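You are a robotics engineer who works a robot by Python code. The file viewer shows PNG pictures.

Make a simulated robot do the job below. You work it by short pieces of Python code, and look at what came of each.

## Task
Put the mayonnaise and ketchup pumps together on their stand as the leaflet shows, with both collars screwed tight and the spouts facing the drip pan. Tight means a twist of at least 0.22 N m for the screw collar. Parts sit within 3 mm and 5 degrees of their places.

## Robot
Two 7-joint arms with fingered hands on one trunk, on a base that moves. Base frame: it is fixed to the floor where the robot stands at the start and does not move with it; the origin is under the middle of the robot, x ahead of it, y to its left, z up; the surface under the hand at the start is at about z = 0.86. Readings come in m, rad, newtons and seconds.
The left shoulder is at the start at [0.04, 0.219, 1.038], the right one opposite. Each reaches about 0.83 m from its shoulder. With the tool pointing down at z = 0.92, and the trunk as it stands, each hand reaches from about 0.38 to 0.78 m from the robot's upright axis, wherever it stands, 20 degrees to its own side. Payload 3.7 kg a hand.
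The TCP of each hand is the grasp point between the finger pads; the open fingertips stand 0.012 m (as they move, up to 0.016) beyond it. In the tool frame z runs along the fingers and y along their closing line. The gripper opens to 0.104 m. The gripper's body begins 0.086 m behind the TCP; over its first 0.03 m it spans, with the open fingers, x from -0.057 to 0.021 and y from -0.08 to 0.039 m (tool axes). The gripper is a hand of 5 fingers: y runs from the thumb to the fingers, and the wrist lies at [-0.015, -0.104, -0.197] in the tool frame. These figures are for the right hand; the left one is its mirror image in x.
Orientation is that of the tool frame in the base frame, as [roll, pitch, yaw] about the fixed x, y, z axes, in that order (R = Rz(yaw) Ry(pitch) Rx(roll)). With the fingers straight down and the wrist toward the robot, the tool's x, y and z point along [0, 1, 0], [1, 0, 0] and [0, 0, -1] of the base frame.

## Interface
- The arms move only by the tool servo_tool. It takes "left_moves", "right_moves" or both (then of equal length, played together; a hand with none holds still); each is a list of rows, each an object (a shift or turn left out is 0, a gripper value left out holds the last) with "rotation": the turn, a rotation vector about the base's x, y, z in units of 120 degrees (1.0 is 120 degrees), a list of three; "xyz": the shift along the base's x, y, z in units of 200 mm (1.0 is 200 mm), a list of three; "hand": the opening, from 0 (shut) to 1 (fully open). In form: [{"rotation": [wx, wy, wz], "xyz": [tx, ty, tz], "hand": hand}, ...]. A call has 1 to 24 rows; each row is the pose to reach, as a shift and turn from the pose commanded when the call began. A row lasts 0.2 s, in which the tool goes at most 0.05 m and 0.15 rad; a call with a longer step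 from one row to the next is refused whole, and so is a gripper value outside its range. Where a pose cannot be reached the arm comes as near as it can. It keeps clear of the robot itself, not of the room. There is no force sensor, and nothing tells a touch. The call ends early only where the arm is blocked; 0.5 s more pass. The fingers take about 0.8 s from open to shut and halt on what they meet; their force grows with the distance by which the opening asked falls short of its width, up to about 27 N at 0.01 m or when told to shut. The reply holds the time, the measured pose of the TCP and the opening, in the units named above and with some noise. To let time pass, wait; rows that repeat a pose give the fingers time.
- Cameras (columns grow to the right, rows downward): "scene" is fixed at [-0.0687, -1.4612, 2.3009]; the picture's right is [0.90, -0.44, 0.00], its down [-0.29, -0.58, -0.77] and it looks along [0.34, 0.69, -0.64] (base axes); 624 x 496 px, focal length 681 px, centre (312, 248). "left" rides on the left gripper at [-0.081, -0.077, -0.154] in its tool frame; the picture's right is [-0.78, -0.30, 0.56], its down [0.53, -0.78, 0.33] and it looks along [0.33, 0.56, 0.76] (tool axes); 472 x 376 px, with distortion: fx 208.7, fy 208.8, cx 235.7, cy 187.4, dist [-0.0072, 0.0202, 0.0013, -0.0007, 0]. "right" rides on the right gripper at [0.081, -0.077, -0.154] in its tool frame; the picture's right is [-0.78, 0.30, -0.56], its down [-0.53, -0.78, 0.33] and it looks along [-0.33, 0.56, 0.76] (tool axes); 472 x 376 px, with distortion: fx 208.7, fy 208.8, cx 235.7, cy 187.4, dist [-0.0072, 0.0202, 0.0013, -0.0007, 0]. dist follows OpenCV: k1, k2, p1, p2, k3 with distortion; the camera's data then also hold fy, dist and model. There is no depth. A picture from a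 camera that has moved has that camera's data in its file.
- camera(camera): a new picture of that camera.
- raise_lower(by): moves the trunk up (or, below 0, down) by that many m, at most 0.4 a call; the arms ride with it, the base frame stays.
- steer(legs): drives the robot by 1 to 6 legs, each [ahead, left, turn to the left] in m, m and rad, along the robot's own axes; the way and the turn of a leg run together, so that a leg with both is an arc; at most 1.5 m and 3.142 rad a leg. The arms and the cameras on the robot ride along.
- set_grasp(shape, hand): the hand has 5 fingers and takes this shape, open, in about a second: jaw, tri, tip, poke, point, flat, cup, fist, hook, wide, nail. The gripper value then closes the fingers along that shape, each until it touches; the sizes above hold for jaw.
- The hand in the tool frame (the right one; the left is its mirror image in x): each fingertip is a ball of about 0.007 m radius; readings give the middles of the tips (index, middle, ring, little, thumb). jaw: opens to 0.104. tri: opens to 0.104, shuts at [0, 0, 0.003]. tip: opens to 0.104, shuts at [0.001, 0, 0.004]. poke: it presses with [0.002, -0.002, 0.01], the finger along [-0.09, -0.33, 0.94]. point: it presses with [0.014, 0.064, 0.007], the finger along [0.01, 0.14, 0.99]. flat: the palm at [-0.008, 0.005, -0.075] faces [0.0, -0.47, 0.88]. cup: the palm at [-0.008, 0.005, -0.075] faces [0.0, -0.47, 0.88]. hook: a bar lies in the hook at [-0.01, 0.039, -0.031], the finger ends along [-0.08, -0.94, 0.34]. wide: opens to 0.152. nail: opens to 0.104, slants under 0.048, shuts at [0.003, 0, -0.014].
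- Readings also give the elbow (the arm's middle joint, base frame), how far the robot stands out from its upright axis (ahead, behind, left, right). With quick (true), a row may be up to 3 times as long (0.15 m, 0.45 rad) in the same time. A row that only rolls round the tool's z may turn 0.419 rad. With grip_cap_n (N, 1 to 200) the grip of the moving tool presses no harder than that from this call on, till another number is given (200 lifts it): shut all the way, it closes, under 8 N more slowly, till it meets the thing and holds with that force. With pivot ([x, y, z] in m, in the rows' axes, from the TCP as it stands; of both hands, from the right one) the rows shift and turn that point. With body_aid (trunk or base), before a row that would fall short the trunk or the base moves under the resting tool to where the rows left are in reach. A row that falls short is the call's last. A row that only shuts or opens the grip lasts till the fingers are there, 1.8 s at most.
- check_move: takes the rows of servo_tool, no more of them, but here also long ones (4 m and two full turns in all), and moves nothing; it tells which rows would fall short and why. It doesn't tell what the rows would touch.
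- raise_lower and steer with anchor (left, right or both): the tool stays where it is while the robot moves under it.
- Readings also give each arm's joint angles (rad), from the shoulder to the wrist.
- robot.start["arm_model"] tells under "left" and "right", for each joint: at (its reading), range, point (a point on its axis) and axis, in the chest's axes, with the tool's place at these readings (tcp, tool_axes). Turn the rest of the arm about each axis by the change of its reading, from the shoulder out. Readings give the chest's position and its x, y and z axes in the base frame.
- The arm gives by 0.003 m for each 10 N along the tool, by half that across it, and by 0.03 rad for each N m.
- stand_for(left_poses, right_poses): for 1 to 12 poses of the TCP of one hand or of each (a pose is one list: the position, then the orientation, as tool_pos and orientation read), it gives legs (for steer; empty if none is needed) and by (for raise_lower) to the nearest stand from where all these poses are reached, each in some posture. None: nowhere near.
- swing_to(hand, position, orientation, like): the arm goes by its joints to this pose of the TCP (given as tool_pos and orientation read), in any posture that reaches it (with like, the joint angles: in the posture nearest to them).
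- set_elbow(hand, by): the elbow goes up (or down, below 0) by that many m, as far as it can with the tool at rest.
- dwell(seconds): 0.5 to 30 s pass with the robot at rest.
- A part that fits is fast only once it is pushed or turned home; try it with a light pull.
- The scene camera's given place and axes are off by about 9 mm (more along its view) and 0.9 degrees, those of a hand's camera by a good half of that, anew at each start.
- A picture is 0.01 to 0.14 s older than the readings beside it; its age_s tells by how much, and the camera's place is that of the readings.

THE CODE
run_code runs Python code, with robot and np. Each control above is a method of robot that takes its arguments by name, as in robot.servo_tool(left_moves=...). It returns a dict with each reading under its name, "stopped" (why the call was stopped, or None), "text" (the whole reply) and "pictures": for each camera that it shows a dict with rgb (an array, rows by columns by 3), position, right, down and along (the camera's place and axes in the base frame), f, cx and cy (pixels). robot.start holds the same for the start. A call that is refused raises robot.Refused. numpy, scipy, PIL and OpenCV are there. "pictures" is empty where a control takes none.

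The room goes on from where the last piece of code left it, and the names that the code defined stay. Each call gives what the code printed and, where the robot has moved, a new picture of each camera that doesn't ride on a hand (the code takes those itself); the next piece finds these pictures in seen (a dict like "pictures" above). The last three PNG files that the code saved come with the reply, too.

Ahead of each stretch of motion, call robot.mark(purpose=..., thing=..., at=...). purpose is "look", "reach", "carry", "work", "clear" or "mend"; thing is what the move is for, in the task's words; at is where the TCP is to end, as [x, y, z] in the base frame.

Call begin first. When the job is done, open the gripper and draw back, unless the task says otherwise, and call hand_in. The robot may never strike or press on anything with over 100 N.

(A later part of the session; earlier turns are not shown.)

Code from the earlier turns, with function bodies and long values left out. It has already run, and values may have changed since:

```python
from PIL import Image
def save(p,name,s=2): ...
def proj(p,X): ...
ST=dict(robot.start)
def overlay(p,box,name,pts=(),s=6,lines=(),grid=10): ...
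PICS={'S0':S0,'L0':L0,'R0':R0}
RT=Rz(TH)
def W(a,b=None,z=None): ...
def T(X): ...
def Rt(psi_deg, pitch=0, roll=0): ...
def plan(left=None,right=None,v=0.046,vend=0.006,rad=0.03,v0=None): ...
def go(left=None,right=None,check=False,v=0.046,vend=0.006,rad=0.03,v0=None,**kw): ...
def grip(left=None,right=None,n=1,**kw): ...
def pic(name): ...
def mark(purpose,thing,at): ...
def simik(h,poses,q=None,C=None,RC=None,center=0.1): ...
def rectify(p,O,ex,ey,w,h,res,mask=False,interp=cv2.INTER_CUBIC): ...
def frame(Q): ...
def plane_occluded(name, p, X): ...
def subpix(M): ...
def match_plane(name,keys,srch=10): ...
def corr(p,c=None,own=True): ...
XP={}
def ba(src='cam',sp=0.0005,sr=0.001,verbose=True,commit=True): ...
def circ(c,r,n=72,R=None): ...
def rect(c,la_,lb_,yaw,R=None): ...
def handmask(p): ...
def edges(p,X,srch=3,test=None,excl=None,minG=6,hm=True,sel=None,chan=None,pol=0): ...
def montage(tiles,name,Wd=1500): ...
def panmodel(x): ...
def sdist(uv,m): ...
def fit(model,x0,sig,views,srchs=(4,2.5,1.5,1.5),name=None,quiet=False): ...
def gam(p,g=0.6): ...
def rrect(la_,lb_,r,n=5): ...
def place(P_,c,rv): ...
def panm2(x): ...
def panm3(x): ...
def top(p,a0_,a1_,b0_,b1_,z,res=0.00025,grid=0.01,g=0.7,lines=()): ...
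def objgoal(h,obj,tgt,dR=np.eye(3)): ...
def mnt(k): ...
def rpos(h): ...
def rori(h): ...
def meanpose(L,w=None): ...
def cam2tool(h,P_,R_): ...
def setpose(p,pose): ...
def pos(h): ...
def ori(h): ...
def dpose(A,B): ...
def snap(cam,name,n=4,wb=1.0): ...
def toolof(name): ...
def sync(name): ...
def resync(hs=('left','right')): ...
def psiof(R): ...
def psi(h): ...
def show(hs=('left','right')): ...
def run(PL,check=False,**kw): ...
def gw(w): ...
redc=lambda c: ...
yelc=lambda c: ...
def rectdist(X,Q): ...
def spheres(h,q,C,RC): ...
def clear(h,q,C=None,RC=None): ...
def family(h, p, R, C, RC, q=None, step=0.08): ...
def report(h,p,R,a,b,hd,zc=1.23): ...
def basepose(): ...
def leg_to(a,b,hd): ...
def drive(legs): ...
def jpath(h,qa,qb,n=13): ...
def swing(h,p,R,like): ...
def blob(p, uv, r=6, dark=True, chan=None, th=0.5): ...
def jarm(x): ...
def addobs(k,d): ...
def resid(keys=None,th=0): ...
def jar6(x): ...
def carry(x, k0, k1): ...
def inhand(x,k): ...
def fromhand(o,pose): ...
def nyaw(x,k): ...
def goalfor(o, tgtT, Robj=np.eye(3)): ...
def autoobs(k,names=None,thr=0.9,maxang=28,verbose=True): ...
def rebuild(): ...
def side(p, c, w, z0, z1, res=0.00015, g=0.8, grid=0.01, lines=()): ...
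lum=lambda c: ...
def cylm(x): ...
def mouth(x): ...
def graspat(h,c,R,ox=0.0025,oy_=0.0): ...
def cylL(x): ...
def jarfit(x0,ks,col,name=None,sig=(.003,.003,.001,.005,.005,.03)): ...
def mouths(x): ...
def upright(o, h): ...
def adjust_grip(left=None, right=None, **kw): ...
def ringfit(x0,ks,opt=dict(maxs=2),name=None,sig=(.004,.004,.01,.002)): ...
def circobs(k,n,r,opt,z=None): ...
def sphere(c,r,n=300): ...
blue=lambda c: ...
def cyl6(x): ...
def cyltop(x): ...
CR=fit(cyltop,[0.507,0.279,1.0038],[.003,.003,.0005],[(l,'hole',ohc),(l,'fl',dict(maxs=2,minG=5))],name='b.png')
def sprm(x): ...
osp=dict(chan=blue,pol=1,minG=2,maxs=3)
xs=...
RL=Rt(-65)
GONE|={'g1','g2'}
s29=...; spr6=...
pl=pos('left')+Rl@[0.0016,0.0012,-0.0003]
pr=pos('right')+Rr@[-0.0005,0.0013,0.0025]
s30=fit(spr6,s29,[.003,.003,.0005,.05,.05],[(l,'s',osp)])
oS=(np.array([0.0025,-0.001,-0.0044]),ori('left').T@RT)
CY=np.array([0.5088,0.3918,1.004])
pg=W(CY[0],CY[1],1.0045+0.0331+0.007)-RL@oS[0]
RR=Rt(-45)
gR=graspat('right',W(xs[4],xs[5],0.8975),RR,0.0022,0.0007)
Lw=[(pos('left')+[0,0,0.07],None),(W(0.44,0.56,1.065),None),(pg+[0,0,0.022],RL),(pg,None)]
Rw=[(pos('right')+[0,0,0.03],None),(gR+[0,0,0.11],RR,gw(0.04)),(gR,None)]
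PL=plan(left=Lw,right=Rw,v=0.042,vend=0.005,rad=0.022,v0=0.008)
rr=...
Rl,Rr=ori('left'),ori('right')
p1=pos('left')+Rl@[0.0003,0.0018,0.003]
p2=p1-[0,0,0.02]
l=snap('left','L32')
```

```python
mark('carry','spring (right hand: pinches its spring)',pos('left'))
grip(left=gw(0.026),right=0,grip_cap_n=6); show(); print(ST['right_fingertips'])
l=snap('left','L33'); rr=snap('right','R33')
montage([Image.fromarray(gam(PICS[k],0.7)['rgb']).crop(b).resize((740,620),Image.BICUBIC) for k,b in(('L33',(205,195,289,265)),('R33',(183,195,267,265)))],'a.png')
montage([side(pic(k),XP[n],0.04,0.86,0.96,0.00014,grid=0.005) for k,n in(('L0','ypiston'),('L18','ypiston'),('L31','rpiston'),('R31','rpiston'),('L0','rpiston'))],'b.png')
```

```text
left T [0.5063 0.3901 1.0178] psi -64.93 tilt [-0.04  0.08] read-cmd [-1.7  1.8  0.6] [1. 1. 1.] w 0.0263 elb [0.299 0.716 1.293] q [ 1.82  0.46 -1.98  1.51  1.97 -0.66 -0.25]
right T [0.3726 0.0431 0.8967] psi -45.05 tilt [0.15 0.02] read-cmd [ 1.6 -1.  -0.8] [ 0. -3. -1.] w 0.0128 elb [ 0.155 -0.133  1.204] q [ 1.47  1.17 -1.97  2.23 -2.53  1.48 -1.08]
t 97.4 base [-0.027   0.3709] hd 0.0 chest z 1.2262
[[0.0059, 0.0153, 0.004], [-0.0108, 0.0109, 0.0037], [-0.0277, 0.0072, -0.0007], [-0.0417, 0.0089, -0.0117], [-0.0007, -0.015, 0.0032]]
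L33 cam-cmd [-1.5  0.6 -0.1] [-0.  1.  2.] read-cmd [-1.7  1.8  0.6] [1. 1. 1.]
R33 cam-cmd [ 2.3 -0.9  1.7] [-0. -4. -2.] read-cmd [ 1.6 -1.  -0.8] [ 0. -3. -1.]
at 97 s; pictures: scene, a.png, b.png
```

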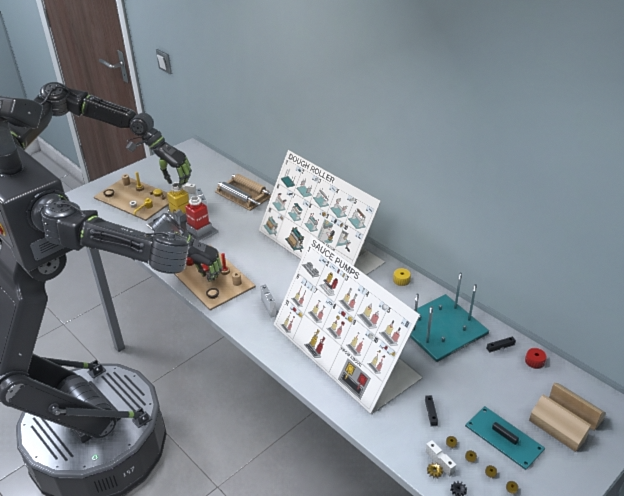

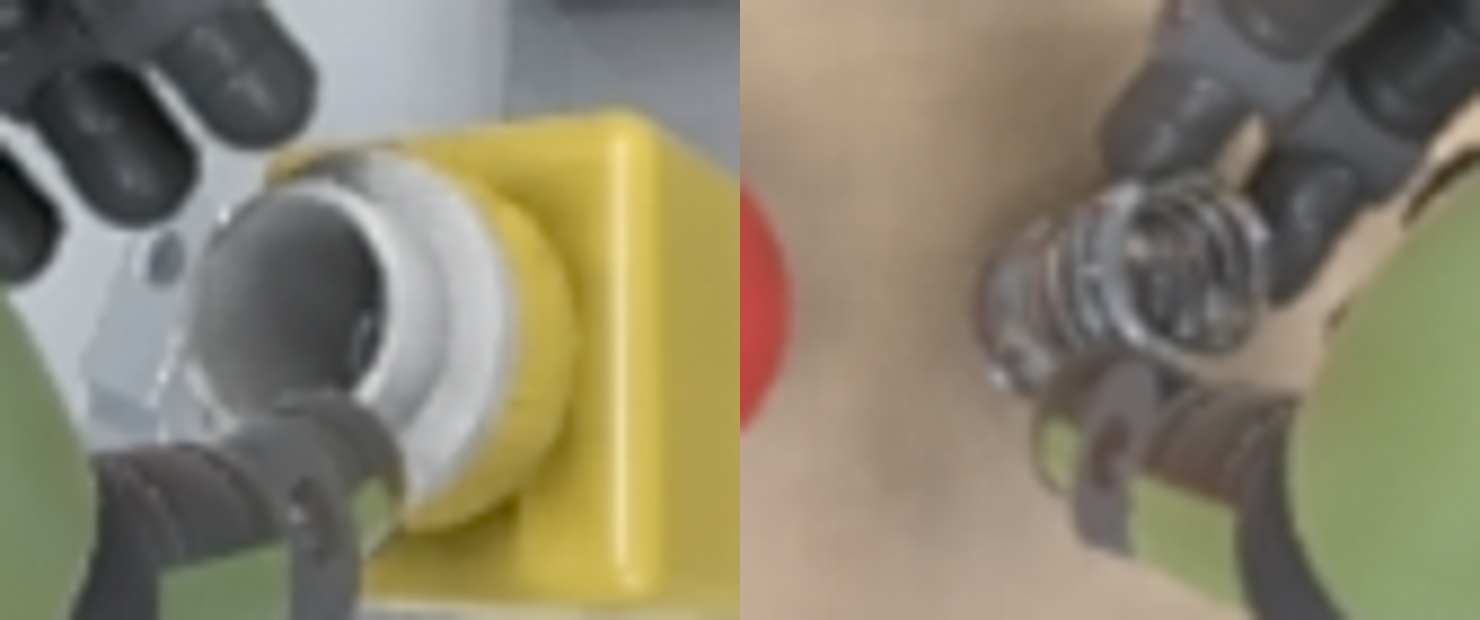

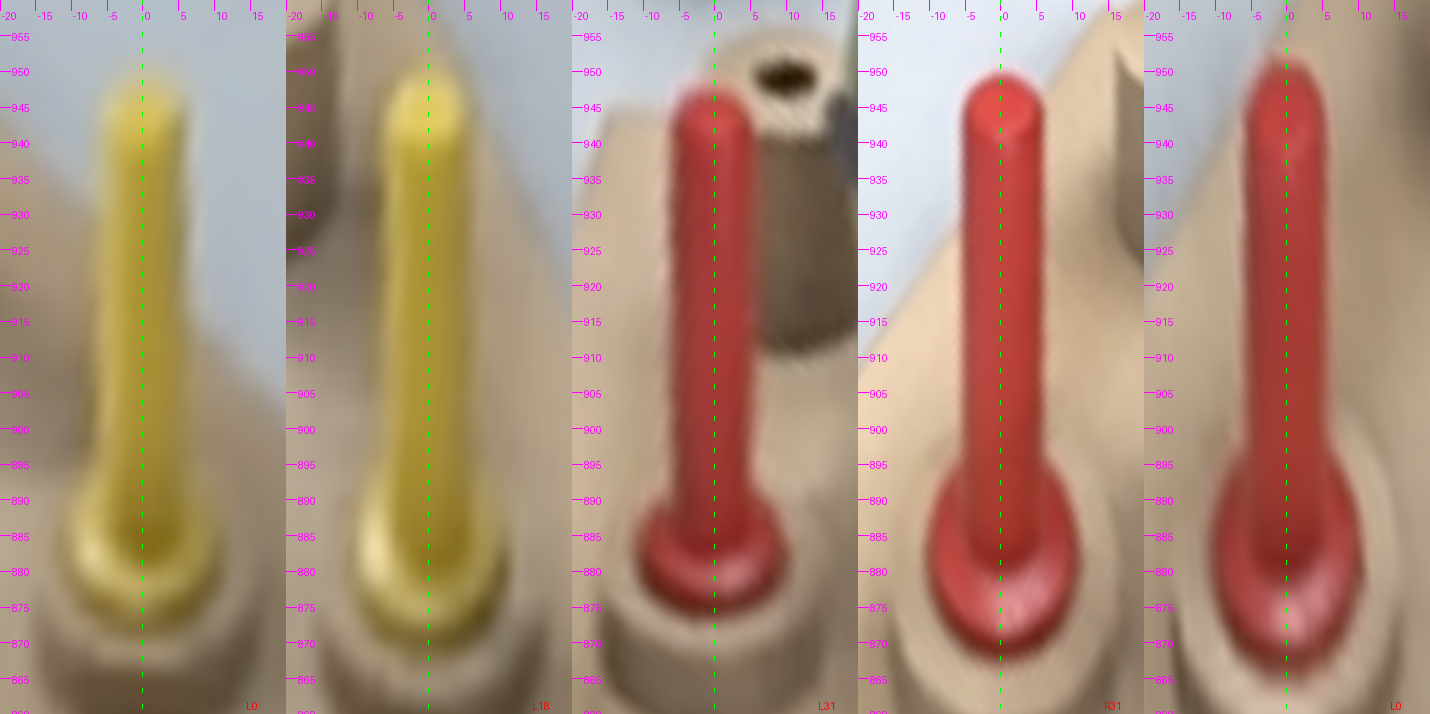

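```python
def pism(x):
    o={}
    for s,(a,b) in(('y',x[:2]),('r',x[2:4])):
        o[s+'rod']=np.r_[circ(W(a,b,0.89),x[5]),circ(W(a,b,x[4]-0.001),x[5]),circ(W(a,b,x[4]),x[5]-0.001)]; o[s+'head']=np.r_[circ(W(a,b,x[7]),x[6]),circ(W(a,b,0.879),x[6])]
    return o
def far(k,X,lo,hi=9,side=1):
    # keep edge points whose place along the projected upright through X lies between the heights lo and hi
    p=pic(k); A,B=proj(p,np.array([X[0],X[1],lo])),proj(p,np.array([X[0],X[1],min(hi,lo+0.2)])); d=(B-A)/np.linalg.norm(B-A); L=np.linalg.norm(B-A)
    return lambda c,n:0<(c-A)@d<L
V=[]
for k,s,col in(('L0','y',yelc),('L15','y',yelc),('L18','y',yelc),('L31','r',redc),('R31','r',redc),('R18','r',redc),('L0','r',redc)):
    X=XP[s+'piston']; V+=[(pic(k),s+'rod',dict(chan=col,pol=1,maxs=2,sel=far(k,X,0.905))),(pic(k),s+'head',dict(chan=col,pol=1,maxs=2,sel=far(k,X,0.8,0.888)))]
xp=fit(pism,[*T(XP['ypiston'])[:2],*T(XP['rpiston'])[:2],0.9445,0.0055,0.0105,0.883],[.002]*5+[.001,.001,.003],V,name='c.png')
sync('L33'); sync('R33')
oS=(np.array([-0.0015,0.0,-0.0042]),ori('right').T@RT); RR=Rt(10)
pg=W(CR[0]+0.0003,CR[1],1.0045+0.0331+0.007)-RR@oS[0]
gL=graspat('left',W(xp[0],xp[1],0.938),RL,0.002,0.001)
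Rw=[(pos('right')+[0,0,0.085],None),(W(0.41,0.11,1.065),Rt(-25)),(pg+[0,0,0.022],RR),(pg,None)]
Lw=[(pos('left')+[0,0,0.025],None),(gL+[0,0,0.085],RL,gw(0.032)),(gL,None)]
PL=plan(left=Lw,right=Rw,v=0.042,vend=0.005,rad=0.022,v0=0.008)
if run(PL,check=True)['ok']:
    mark('carry','spring (left hand: reaches the piston)',pg-[0,0,0.025]); run(PL); show(); print(ST['right_fingertips'])
    l=snap('left','L34'); rr=snap('right','R34'); autoobs('L34'); autoobs('R34'); rebuild(); l=pic('L34'); rr=pic('R34')
    c34=fit(cyltop,CR,[.003,.003,.0005],[(rr,'fl',dict(maxs=3,minG=5,chan=redc,pol=-1))]); print(inhand(np.r_[c34,0,0,0],'R34')[0])
    x34=fromhand(oS,toolof('R34')); M=spr6(np.r_[x34[:3],0,0])['s']
    overlay(gam(rr,0.8),(178,195,268,265),'a.png',[],14,[M[:72],M[72:],circ(W(c34),0.012)]); save(l,'b.png',3)
```

```text
fit [0.5012 0.6491 0.432  0.0385 0.945  0.0055 0.0093 0.8858] 
 +- [0.0001 0.0002 0.0001 0.0001 0.0003 0.0001 0.0001 0.0015]
   [('L0', 'yrod', 36, 0.21), ('L0', 'yhead', 18, 0.65), ('L15', 'yrod', 38, 0.22), ('L15', 'yhead', 25, 0.26), ('L18', 'yrod', 36, 0.21), ('L18', 'yhead', 17, 0.45), ('L31', 'rrod', 52, 0.12), ('L31', 'rhead', 23, 1.11), ('R31', 'rrod', 80, 0.22), ('R31', 'rhead', 27, 0.85), ('R18', 'rrod', 36, 0.22), ('R18', 'rhead', 26, 0.22), ('L0', 'rrod', 47, 0.17), ('L0', 'rhead', 25, 0.44)]
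13 rows: in reach
left T [0.5    0.6499 0.938 ] psi -64.81 tilt [ 0.12 -0.11] read-cmd [1.  0.8 0. ] [-2. -2.  3.] w 0.0322 elb [0.203 0.845 1.227] q [ 1.58  0.99 -1.9   1.42  2.19 -0.82 -1.01]
right T [0.5065 0.2794 1.0382] psi 10.02 tilt [ 0.04 -0.05] read-cmd [ 0.2 -0.5 -2.2] [-1. -1.  0.] w 0.0104 elb [ 0.277 -0.019  1.26 ] q [ 1.69  0.64 -1.7   1.84 -2.08  1.18 -1.98]
t 101.2 base [-0.027   0.3709] hd 0.0 chest z 1.2277
[[0.0059, 0.0153, 0.004], [-0.0106, 0.0101, 0.0059], [-0.0286, 0.0079, -0.0001], [-0.0417, 0.0089, -0.0117], [0.0009, -0.0149, 0.0025]]
L34 cam-cmd [ 1.1 -1.5  1.1] [-3. -3.  5.] read-cmd [1.  0.8 0. ] [-2. -2.  3.]
R34 cam-cmd [ 1.  -0.7 -0.1] [-1. -1. -0.] read-cmd [ 0.2 -0.5 -2.2] [-1. -1.  0.]
L34 [('yring', [-0.0, -0.6]), ('standBL', [0.4, 0.6]), ('hole2', [0.2, -0.1]), ('yboardFR', [0.7, -0.1]), ('ygasket', [-0.4, -1.8]), ('ypeg2', [0.1, -0.6]), ('yholder', [0.4, -0.9])]
R34 [('standFR', [0.5, -1.7]), ('rring', [0.1, -0.3]), ('rboardBL', [0.2, -0.5]), ('rpeg2', [0.0, -0.5]), ('hole1', [0.0, -0.4]), ('hole2', [0.0, -0.4]), ('whole1', [0.0, -0.6]), ('whole2', [0.0, -0.4]), ('ypeg2', [0.1, -0.8]), ('yboardBR', [0.1, -0.6]), ('cradleFL', [-0.0, -1.4])]
cam obs rms 0.53 pose chi2 47.6 n 216 cost 454.3
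scene [ 0.0232 -0.0104  0.0124  0.0034  0.0011  0.0021] +- [0.001  0.0009 0.0008 0.002  0.0021 0.0019]
left [0.0006 0.0047 0.0001 0.0029 0.0012 0.0017] +- [0.0008 0.0007 0.0007 0.0006 0.0005 0.0008]
right [ 0.003   0.0024  0.0086  0.0043 -0.0005 -0.0062] +- [0.001  0.001  0.0008 0.0006 0.0006 0.0008]
fit [0.5067 0.2783 1.004 ] 
 +- [0.0002 0.0002 0.0005]
   [('R34', 'fl', 63, 0.07)]
[-0.001   0.0004  0.0354]
at 101 s; pictures: scene, c.png, a.png, b.png
```

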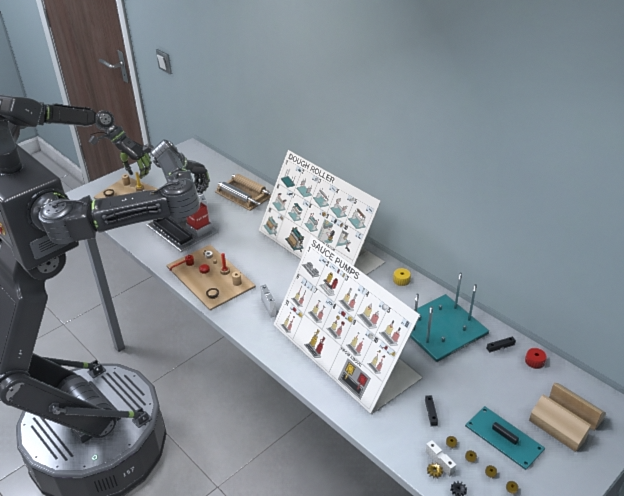

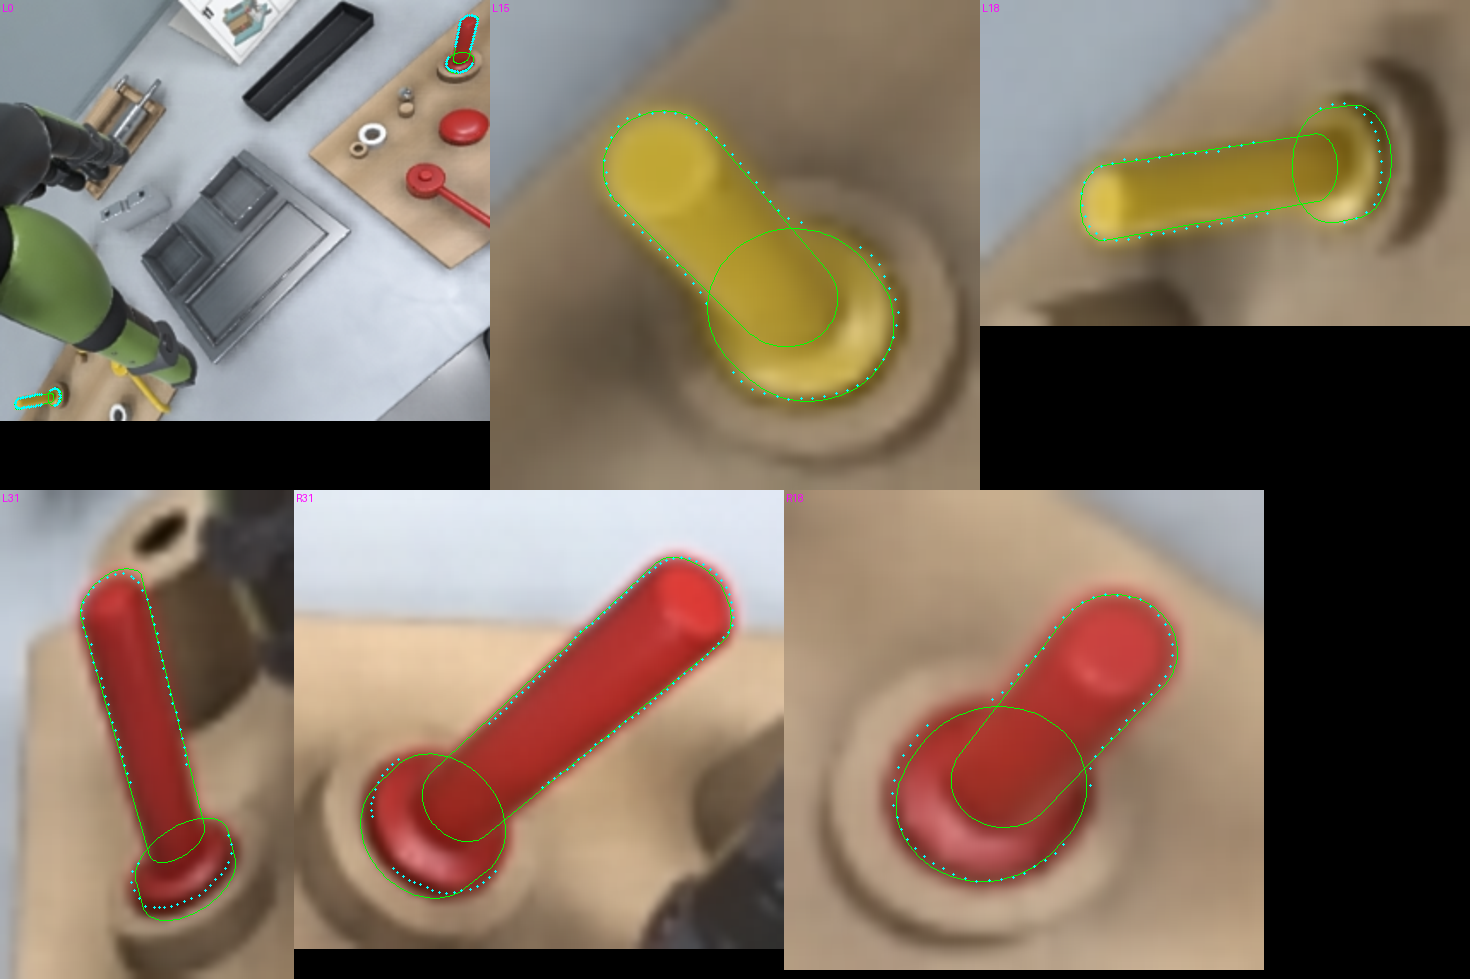

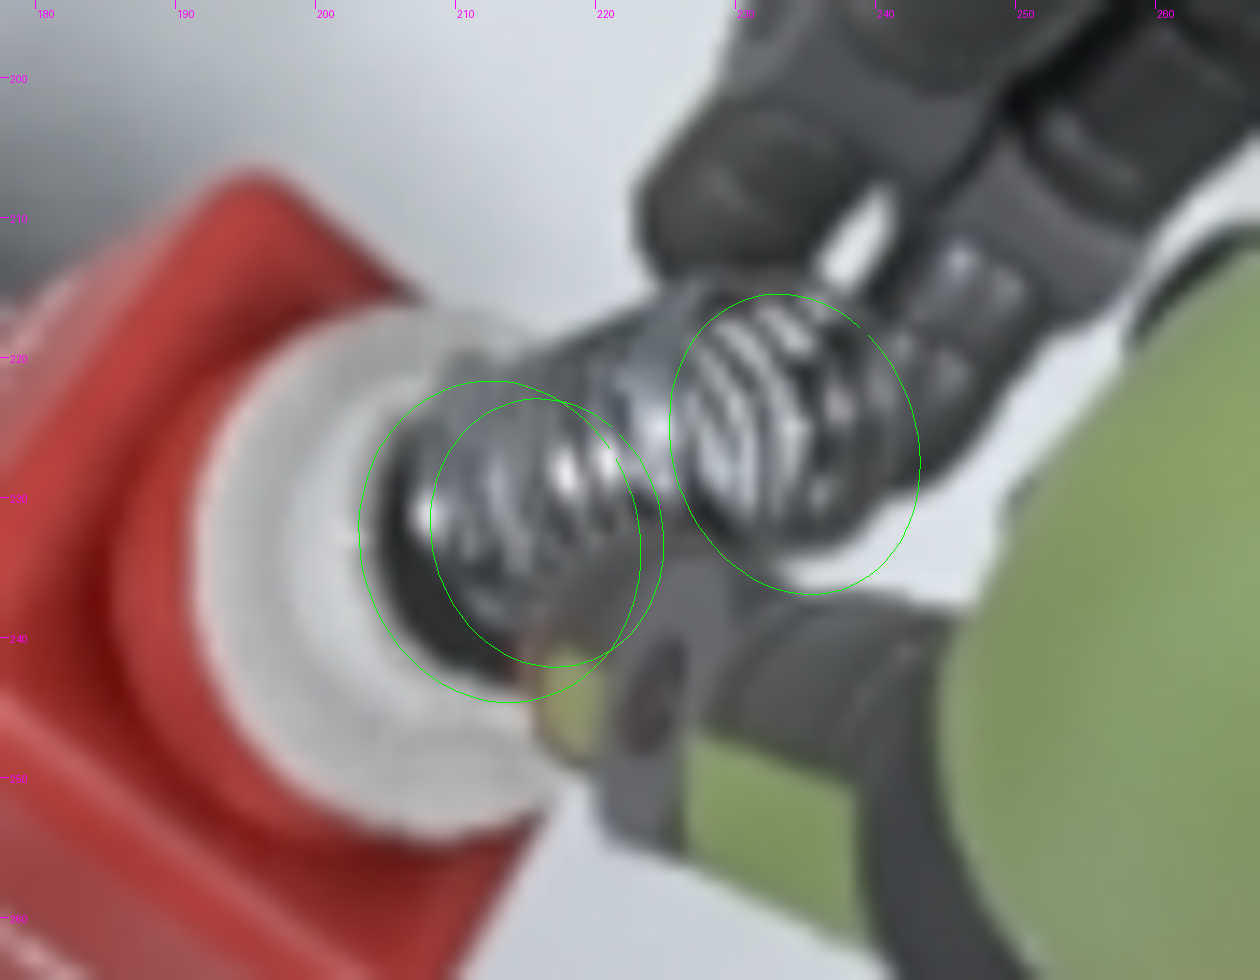

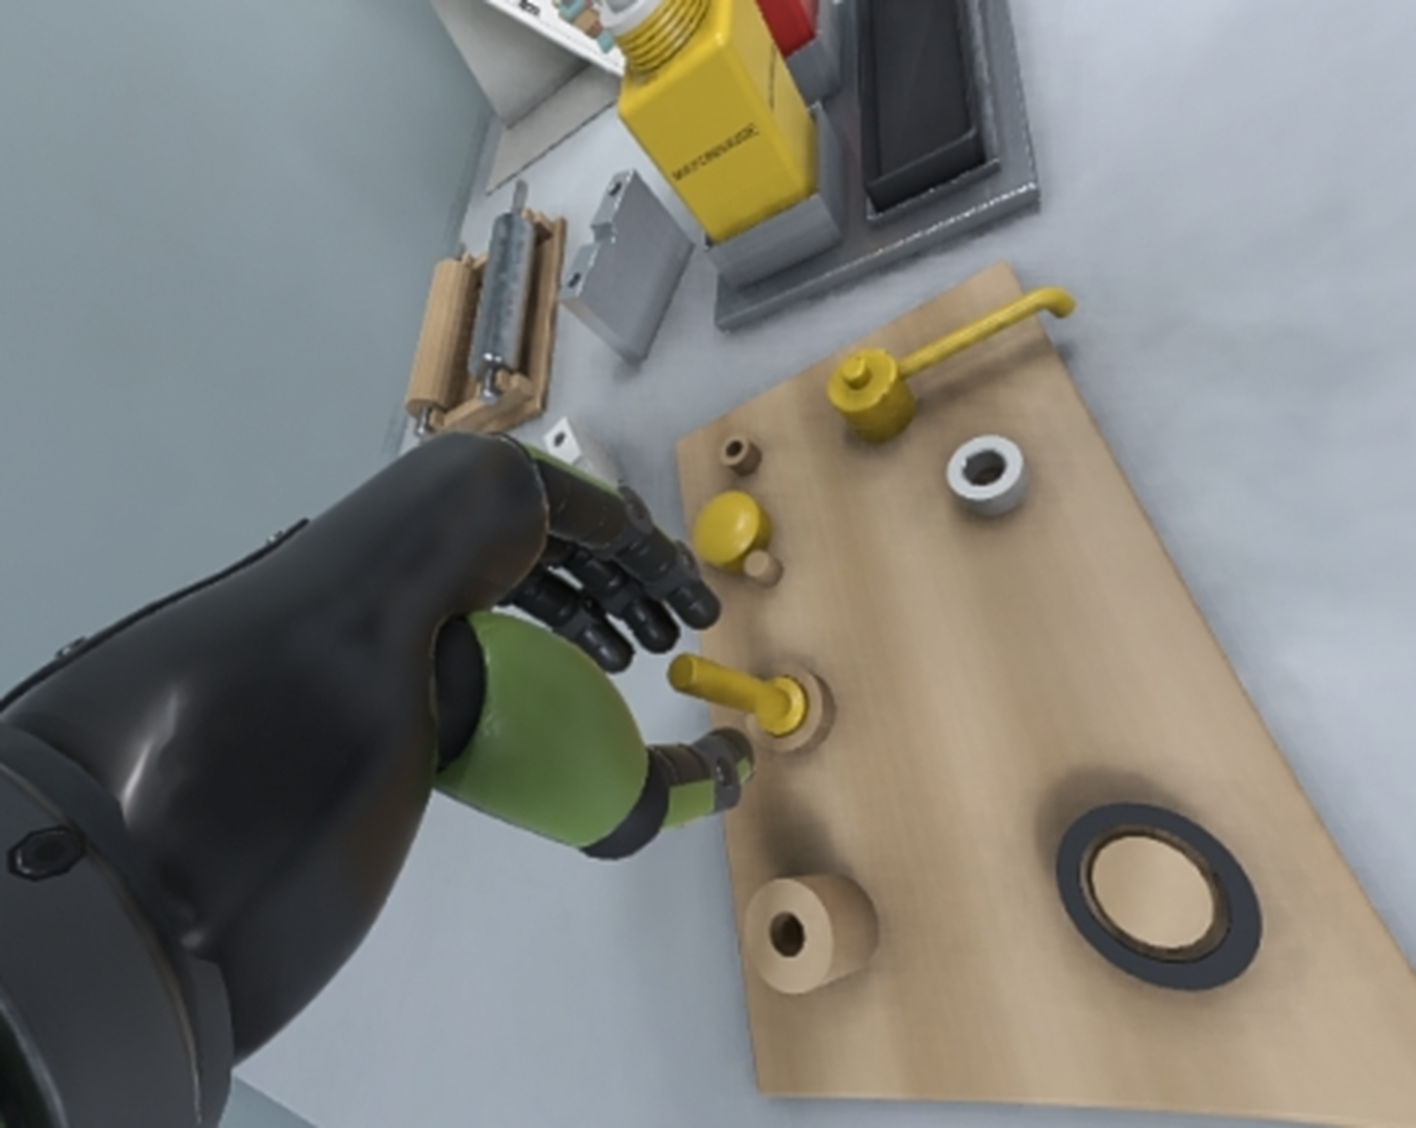

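```python
import inspect
print(T(pos('right')), T(rpos('right')), T(pos('left')), T(rpos('left')))
```

```text
[0.5063 0.2799 1.0404] [0.5065 0.2794 1.0382] [0.499  0.6491 0.938 ] [0.5    0.6499 0.938 ]
at 101 s; pictures: none, as the robot has not moved
```

```python
R=ori('right'); p1=pos('right')-0.0017*R[:,1]+np.array([0,0,-0.002]); p2=p1+np.array([0,0,-0.019])
mark('carry','red spring',p2)
go(right=[(p1,None),(p2,None)],v=0.008,vend=0.003,rad=0.001,v0=0.002)
show()
p=snap('right','R35'); l=snap('left','L35')
save(gam(p,0.8),'a.png') if False else None
c=W(0.5067,0.2784,1.004)
u,v=proj(p,c); overlay(gam(p,0.8),(int(u-60),int(v-60),int(u+60),int(v+60)),'a.png',lines=[circ(c,0.012)],s=7)
Image.fromarray(l['rgb']).resize((944,752),Image.BICUBIC).save('b.png')
```

```text
left T [0.5002 0.65   0.9377] psi -64.81 tilt [ 0.12 -0.11] read-cmd [ 1.2  0.8 -0.3] [-2. -2.  3.] w 0.0322 elb [0.202 0.847 1.225] q [ 1.58  0.99 -1.9   1.42  2.19 -0.82 -1.01]
right T [0.5052 0.2795 1.0193] psi 10.02 tilt [-0.08 -0.07] read-cmd [ 0.6 -0.1 -0.1] [-1.  1.  0.] w 0.0123 elb [ 0.28  -0.019  1.251] q [ 1.66  0.63 -1.72  1.85 -2.13  1.16 -1.95]
t 102.3 base [-0.027   0.3709] hd 0.0 chest z 1.2277
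R35 cam-cmd [0.7 0.1 0.8] [-4.  2. -1.] read-cmd [ 0.6 -0.1 -0.1] [-1.  1.  0.]
L35 cam-cmd [ 1.2 -1.6  1. ] [-3. -3.  4.] read-cmd [ 1.2  0.8 -0.3] [-2. -2.  3.]
at 102 s; pictures: scene, a.png, b.png
```

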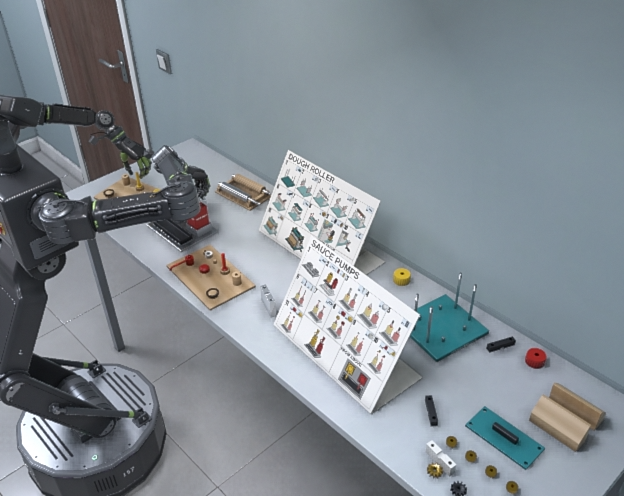

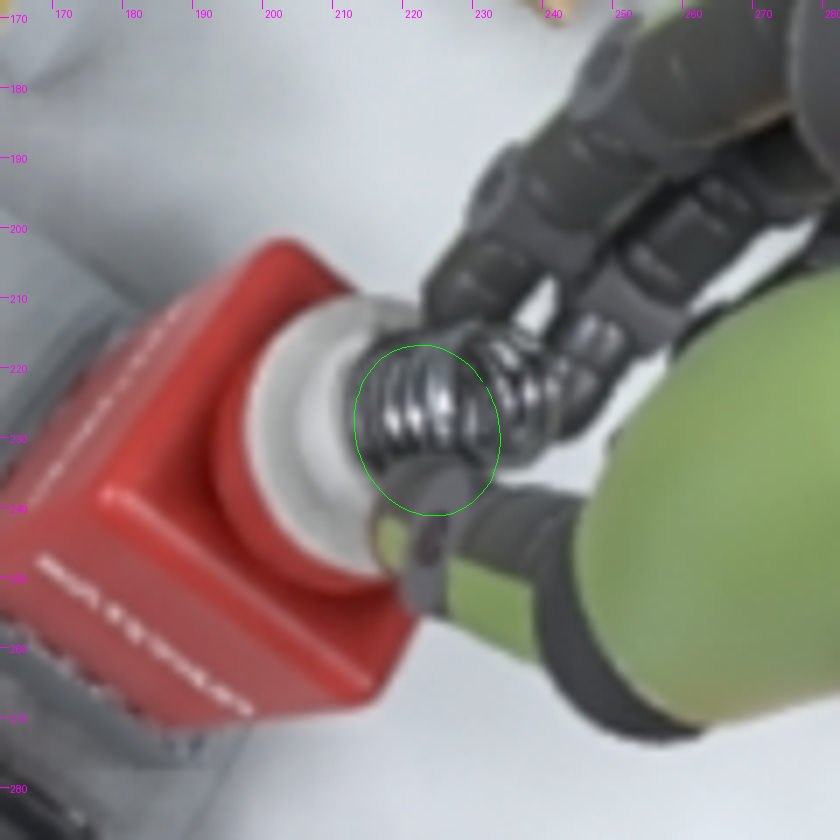

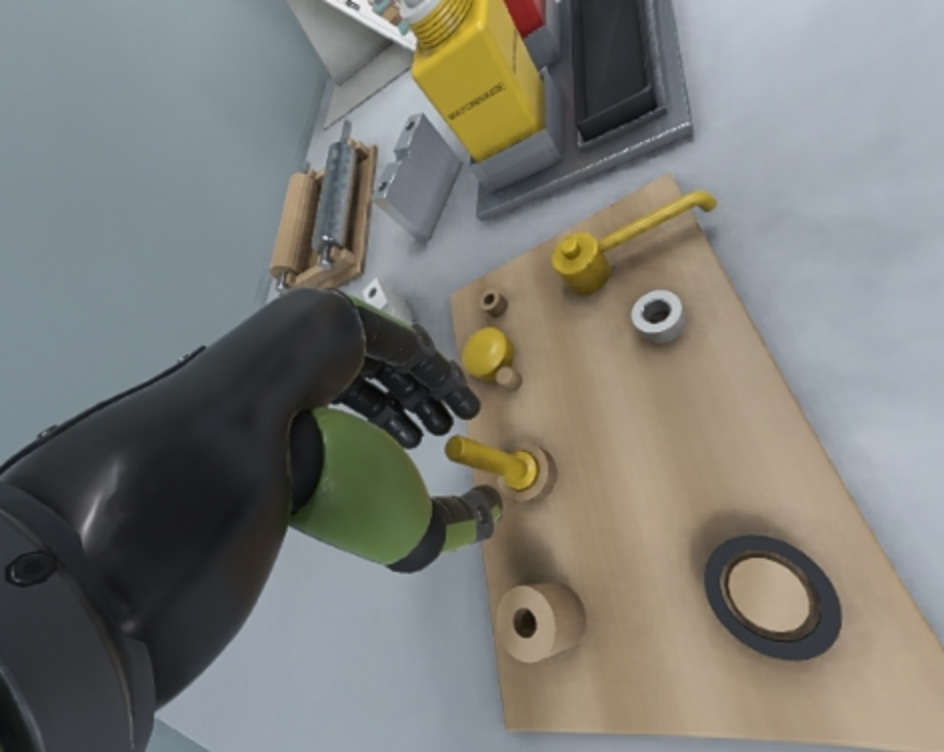

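```python
print(GONE)
l=pic('L35')
def rod6(x):
    f=lambda P_:place(P_,W(x[:3]),[x[3],x[4],0])
    return {'rod':f(np.r_[circ([0,0,-0.055],0.0055),circ([0,0,-0.001],0.0055),circ([0,0,0],0.0045)]),'head':f(np.r_[circ([0,0,-0.060],0.0105),circ([0,0,-0.066],0.0105)])}
x=fit(rod6,[0.5012,0.6491,0.945,0,0],[.003,.003,.0005,.005,.005],[(l,'rod',dict(maxs=3,minG=5,chan=yelc,pol=1)),(l,'head',dict(maxs=3,minG=5,chan=yelc,pol=1))],name='a.png')
print(inhand(np.r_[x,0],'L35')[0])
```

```text
{'g1', 'pkR_FL', 'pkL_BL', 'recFL', 'pkL_BR', 'pkR_BL', 'yball', 'pkR_BR', 'rcyl', 'recFR', 'ycyl', 'rball', 'g2', 'pkL_FR', 'pkR_FR'}
fit [ 0.5     0.6485  0.9449 -0.0004 -0.0003] 
 +- [0.0004 0.0002 0.0005 0.0033 0.0039]
   [('L35', 'rod', 77, 0.11), ('L35', 'head', 34, 0.29)]
[ 0.      0.0005 -0.0067]
at 102 s; pictures: a.png
```

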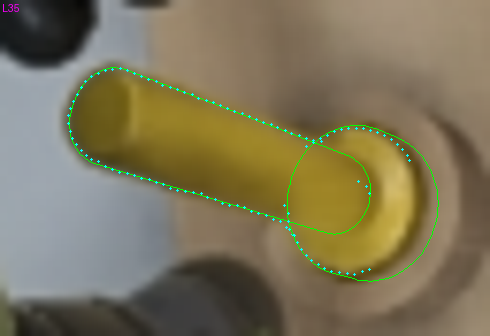

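```python
sync('L35'); R=ori('left'); sh=-0.0022*R[:,0]-0.0004*R[:,1]
mark('reach','yellow piston',pos('left')+sh)
adjust_grip(left=(sh,gw(0.022),0),right=(np.zeros(3),gw(0.026),gw(0.026)),grip_cap_n=10)
show()
p=snap('right','R36'); l=snap('left','L36')
c=W(0.5067,0.2784,1.004)
u,v=proj(p,c); overlay(gam(p,0.8),(int(u-50),int(v-50),int(u+50),int(v+50)),'a.png',lines=[circ(c,0.012)],s=7)
c=W(0.5,0.649,0.93)
u,v=proj(l,c); overlay(gam(l,0.8),(int(u-50),int(v-50),int(u+50),int(v+50)),'b.png',s=7)
```

```text
left T [0.4983 0.6487 0.9378] psi -64.81 tilt [ 0.16 -0.21] read-cmd [ 0.7  0.4 -0.4] [-2. -1.  1.] w 0.0022 elb [0.201 0.847 1.227] q [ 1.58  1.   -1.9   1.44  2.18 -0.82 -1.  ]
right T [0.5061 0.2809 1.0183] psi 10.02 tilt [-0.08 -0.07] read-cmd [ 1.5  1.3 -1.1] [-1.  1.  0.] w 0.0244 elb [ 0.28  -0.019  1.251] q [ 1.66  0.63 -1.72  1.85 -2.13  1.16 -1.95]
t 104.2 base [-0.027   0.3709] hd 0.0 chest z 1.2277
R36 cam-cmd [2.4 0.1 1. ] [-2.  0.  0.] read-cmd [ 1.5  1.3 -1.1] [-1.  1.  0.]
L36 cam-cmd [ 1.1 -1.   0.1] [-2. -0.  1.] read-cmd [ 0.7  0.4 -0.4] [-2. -1.  1.]
at 104 s; pictures: scene, a.png, b.png
```

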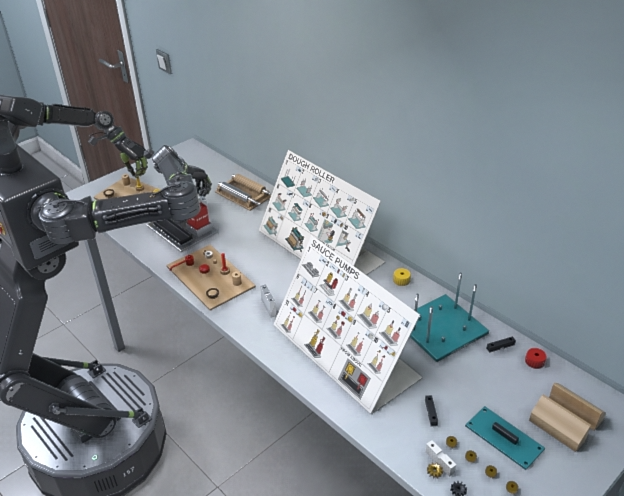

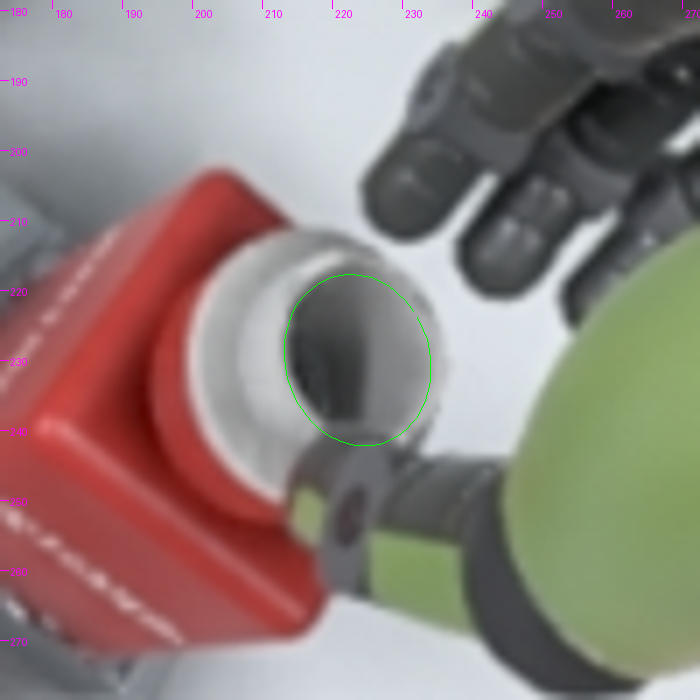

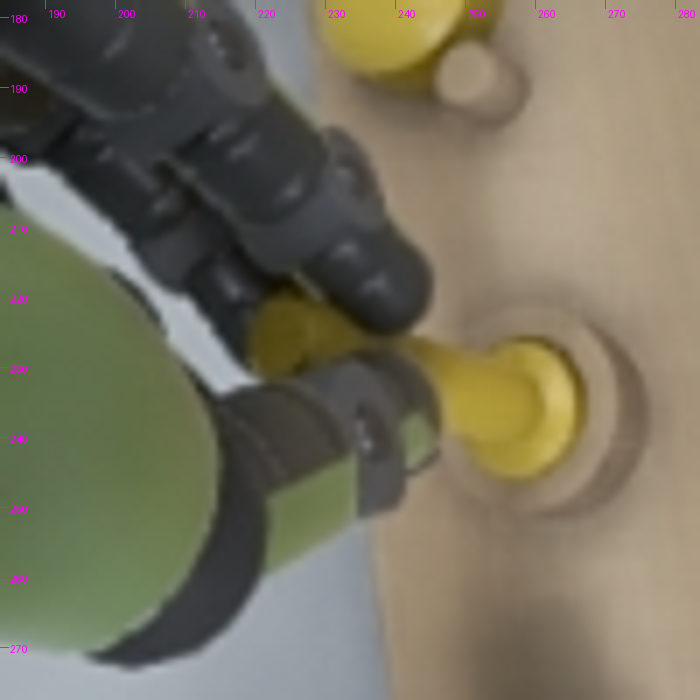

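```python
GONE.add('ypiston')
RL=Rt(-50); RR=Rt(15)
pl=pos('left'); tl=graspat('left',W(0.5086,0.3912,1.004+0.068+0.012),RL,0.002,0.001)
L=[(pl+[0,0,0.04],None),(W(0.503,0.56,1.10),Rt(-58)),(tl+[0,0,0.02],RL),(tl,RL)]
pr=pos('right'); tr=graspat('right',W(0.4320,0.0385,0.938),RR,0.0022,0.001)
Rr=[(pr+[0,0,0.025],None,gw(0.032)),(W(0.47,0.15,1.04),Rt(13)),(tr+[0,0,0.05],RR),(tr,RR)]
if go(left=L,right=Rr,check=True)['ok']:
    mark('carry','yellow piston',tl)
    go(left=L,right=Rr,v=0.04,vend=0.006,v0=0.008)
    show()
    p=snap('right','R37'); l=snap('left','L37')
    Image.fromarray(l['rgb']).resize((944,752),Image.BICUBIC).save('a.png')
    Image.fromarray(p['rgb']).resize((944,752),Image.BICUBIC).save('b.png')
```

```text
11 rows: in reach
left T [0.5064 0.3895 1.083 ] psi -50.26 tilt [-0.12  0.24] read-cmd [-0.  -1.2 -1. ] [ 4.  2. -5.] w 0.002 elb [0.281 0.713 1.349] q [ 2.02  0.45 -2.05  1.61  1.85 -0.67  0.2 ]
right T [0.4308 0.0407 0.9388] psi 15.00 tilt [-0.17  0.07] read-cmd [0.3 0.3 0.8] [1. 3. 0.] w 0.0294 elb [ 0.094 -0.154  1.22 ] q [ 1.5   1.37 -1.81  1.99 -2.06  0.72 -2.56]
t 107.7 base [-0.027   0.3709] hd 0.0 chest z 1.2283
R37 cam-cmd [1.4 0.4 0.9] [ 1.  2. -3.] read-cmd [0.3 0.3 0.8] [1. 3. 0.]
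L37 cam-cmd [ 0.6 -1.3 -1.2] [ 2.  2. -2.] read-cmd [-0.  -1.2 -1. ] [ 4.  2. -5.]
at 108 s; pictures: scene, a.png, b.png
```

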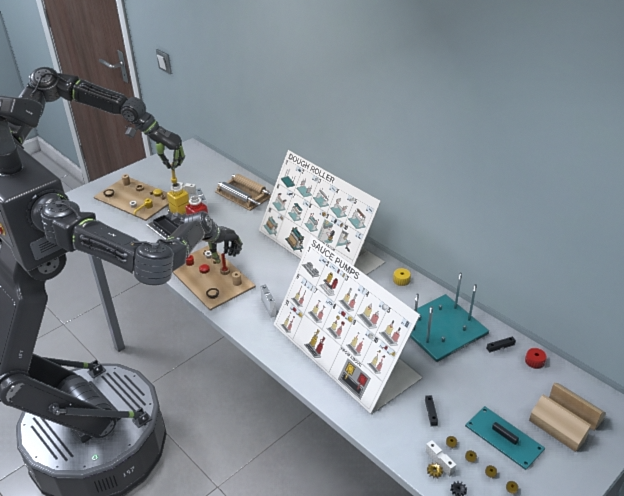

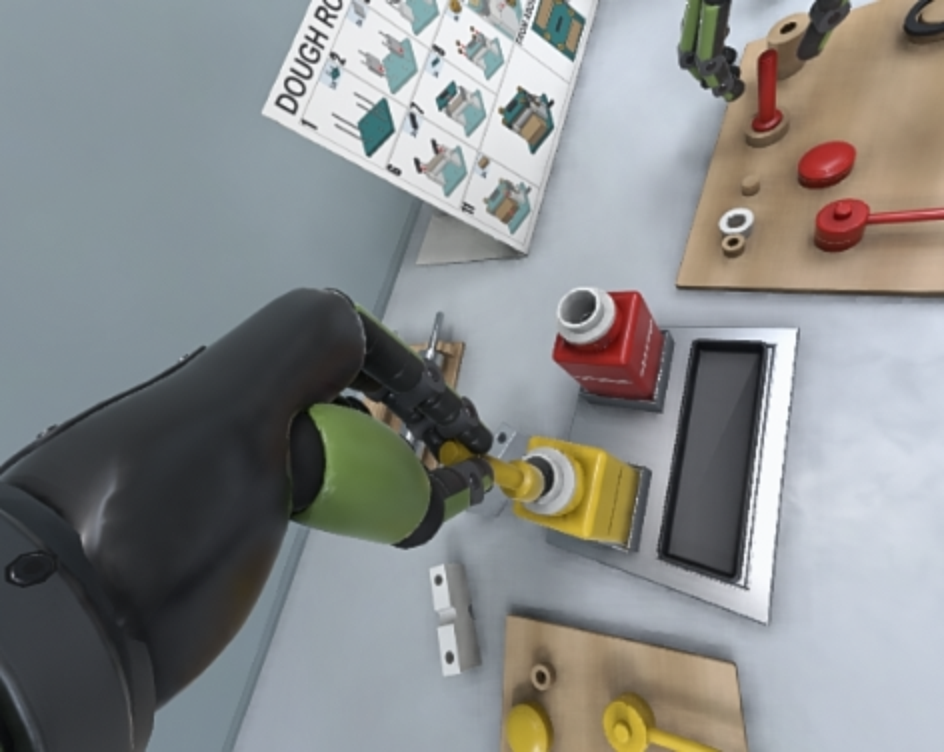

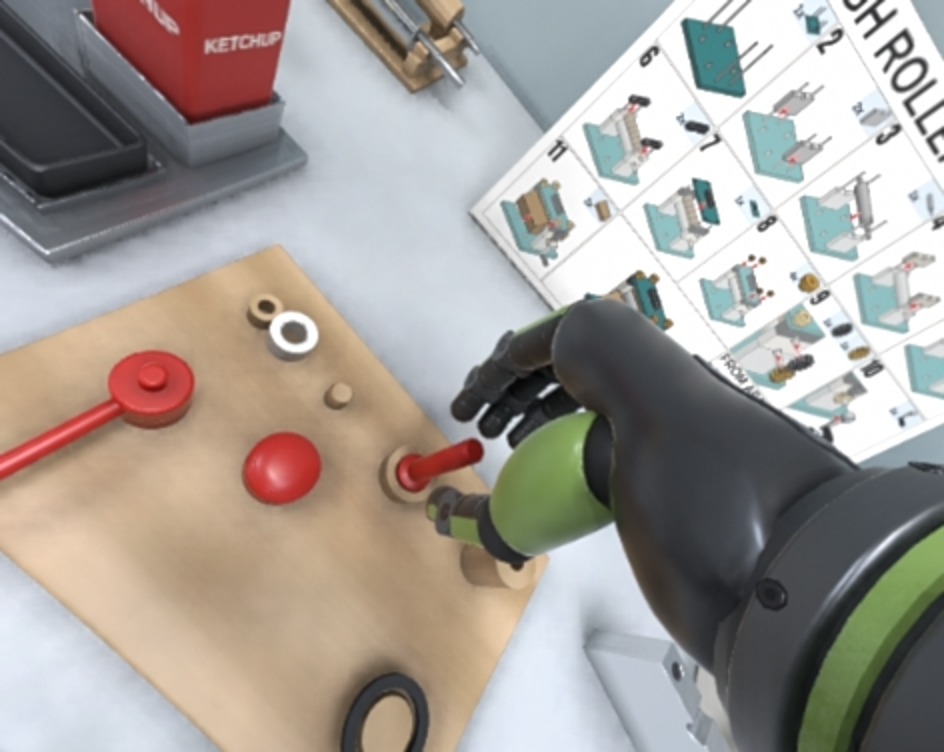

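```python
l=pic('L37'); p=pic('R37')
u,v=proj(l,W(0.5086,0.3912,1.03)); overlay(gam(l,0.8),(int(u-45),int(v-35),int(u+45),int(v+35)),'a.png',lines=[circ(W(0.5086,0.3912,1.004),0.012)],s=10)
CYn=fit(cyltop,[0.5086,0.3912,1.004],[.003,.003,.0005],[(l,'fl',dict(maxs=3,minG=5,chan=yelc,pol=-1,sel=lambda c,n:n[0]>-0.2))],name='b.png')
x=fit(rod6,[0.4320,0.0385,0.945,0,0],[.003,.003,.0005,.005,.005],[(p,'rod',dict(maxs=3,minG=5,chan=redc,pol=1))],name='c.png')
print(inhand(np.r_[x,0],'R37')[0])
```

```text
fit [0.509  0.3905 1.0041] 
 +- [0.0002 0.0002 0.0005]
   [('L37', 'fl', 57, 0.08)]
fit [ 0.4329  0.0391  0.9449 -0.0009 -0.0002] 
 +- [0.0004 0.0003 0.0005 0.0044 0.0048]
   [('R37', 'rod', 69, 0.17)]
[-0.002   0.0014 -0.0063]
at 108 s; pictures: a.png, b.png, c.png
```

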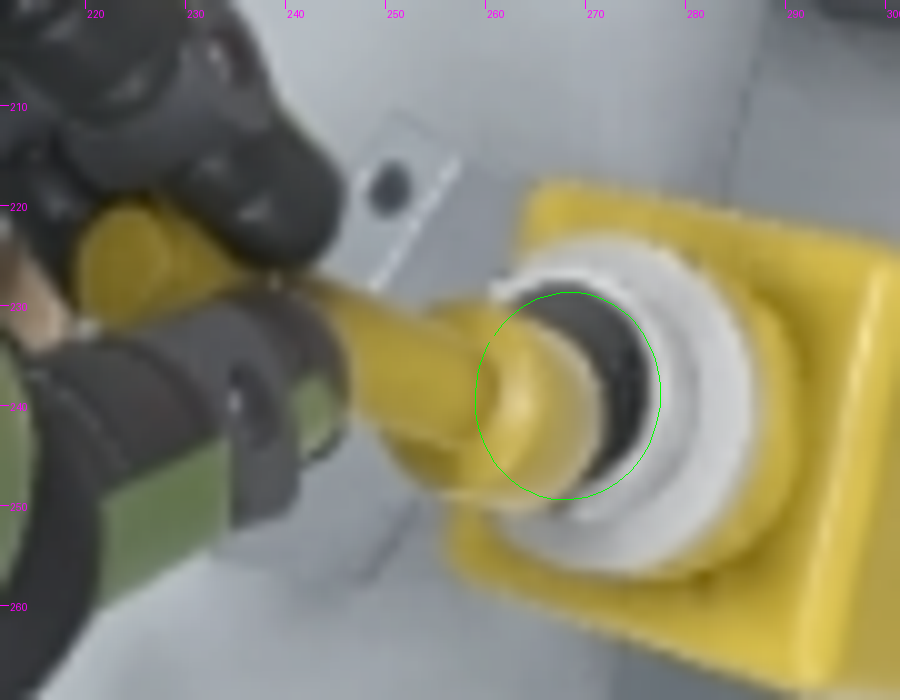

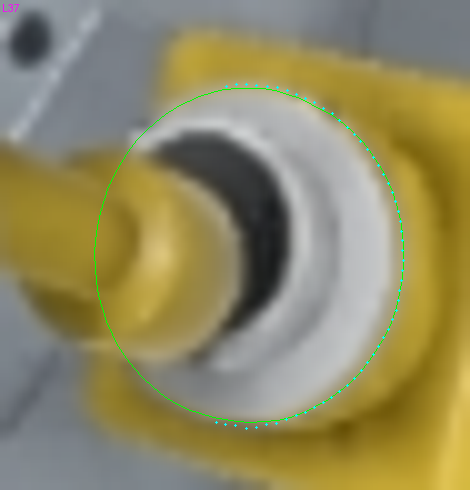

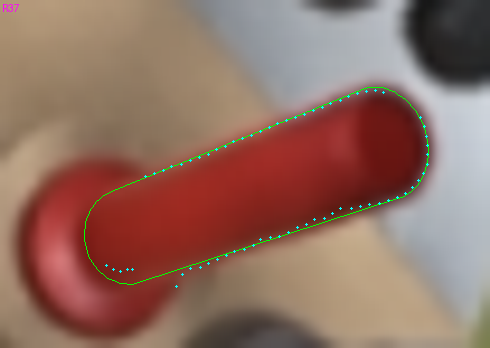

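```python
def pis(x):
    # x: rod-top centre (T), tilt a,b ; head top offset, head bottom offset, head radius
    f=lambda P_:place(P_,W(x[:3]),[x[3],x[4],0])
    return {'rod':f(np.r_[circ([0,0,-0.055],0.0055),circ([0,0,-0.001],0.0055),circ([0,0,0],0.0045)]),
            'htop':f(circ([0,0,-x[5]],x[7])),
            'head':f(np.r_[circ([0,0,-x[5]],x[7]),circ([0,0,-x[6]],x[7])])}
l6=pic('L36'); l7=pic('L37'); l5=pic('L35')
ims=[]
for q in (l5,l6,l7):
    overlay(gam(q,0.8),(212,212,282,262),'t.png',s=9); ims.append(Image.open('t.png').copy())
im=Image.new('RGB',(630*2,900)); im.paste(ims[0],(0,0)); im.paste(ims[1],(630,0)); im.paste(ims[2],(630,450)); 
overlay(gam(pic('R37'),0.8),(185,210,255,260),'t.png',s=9); im.paste(Image.open('t.png'),(0,450)); im.save('a.png')
```

```text
at 108 s; pictures: t.png, a.png
```

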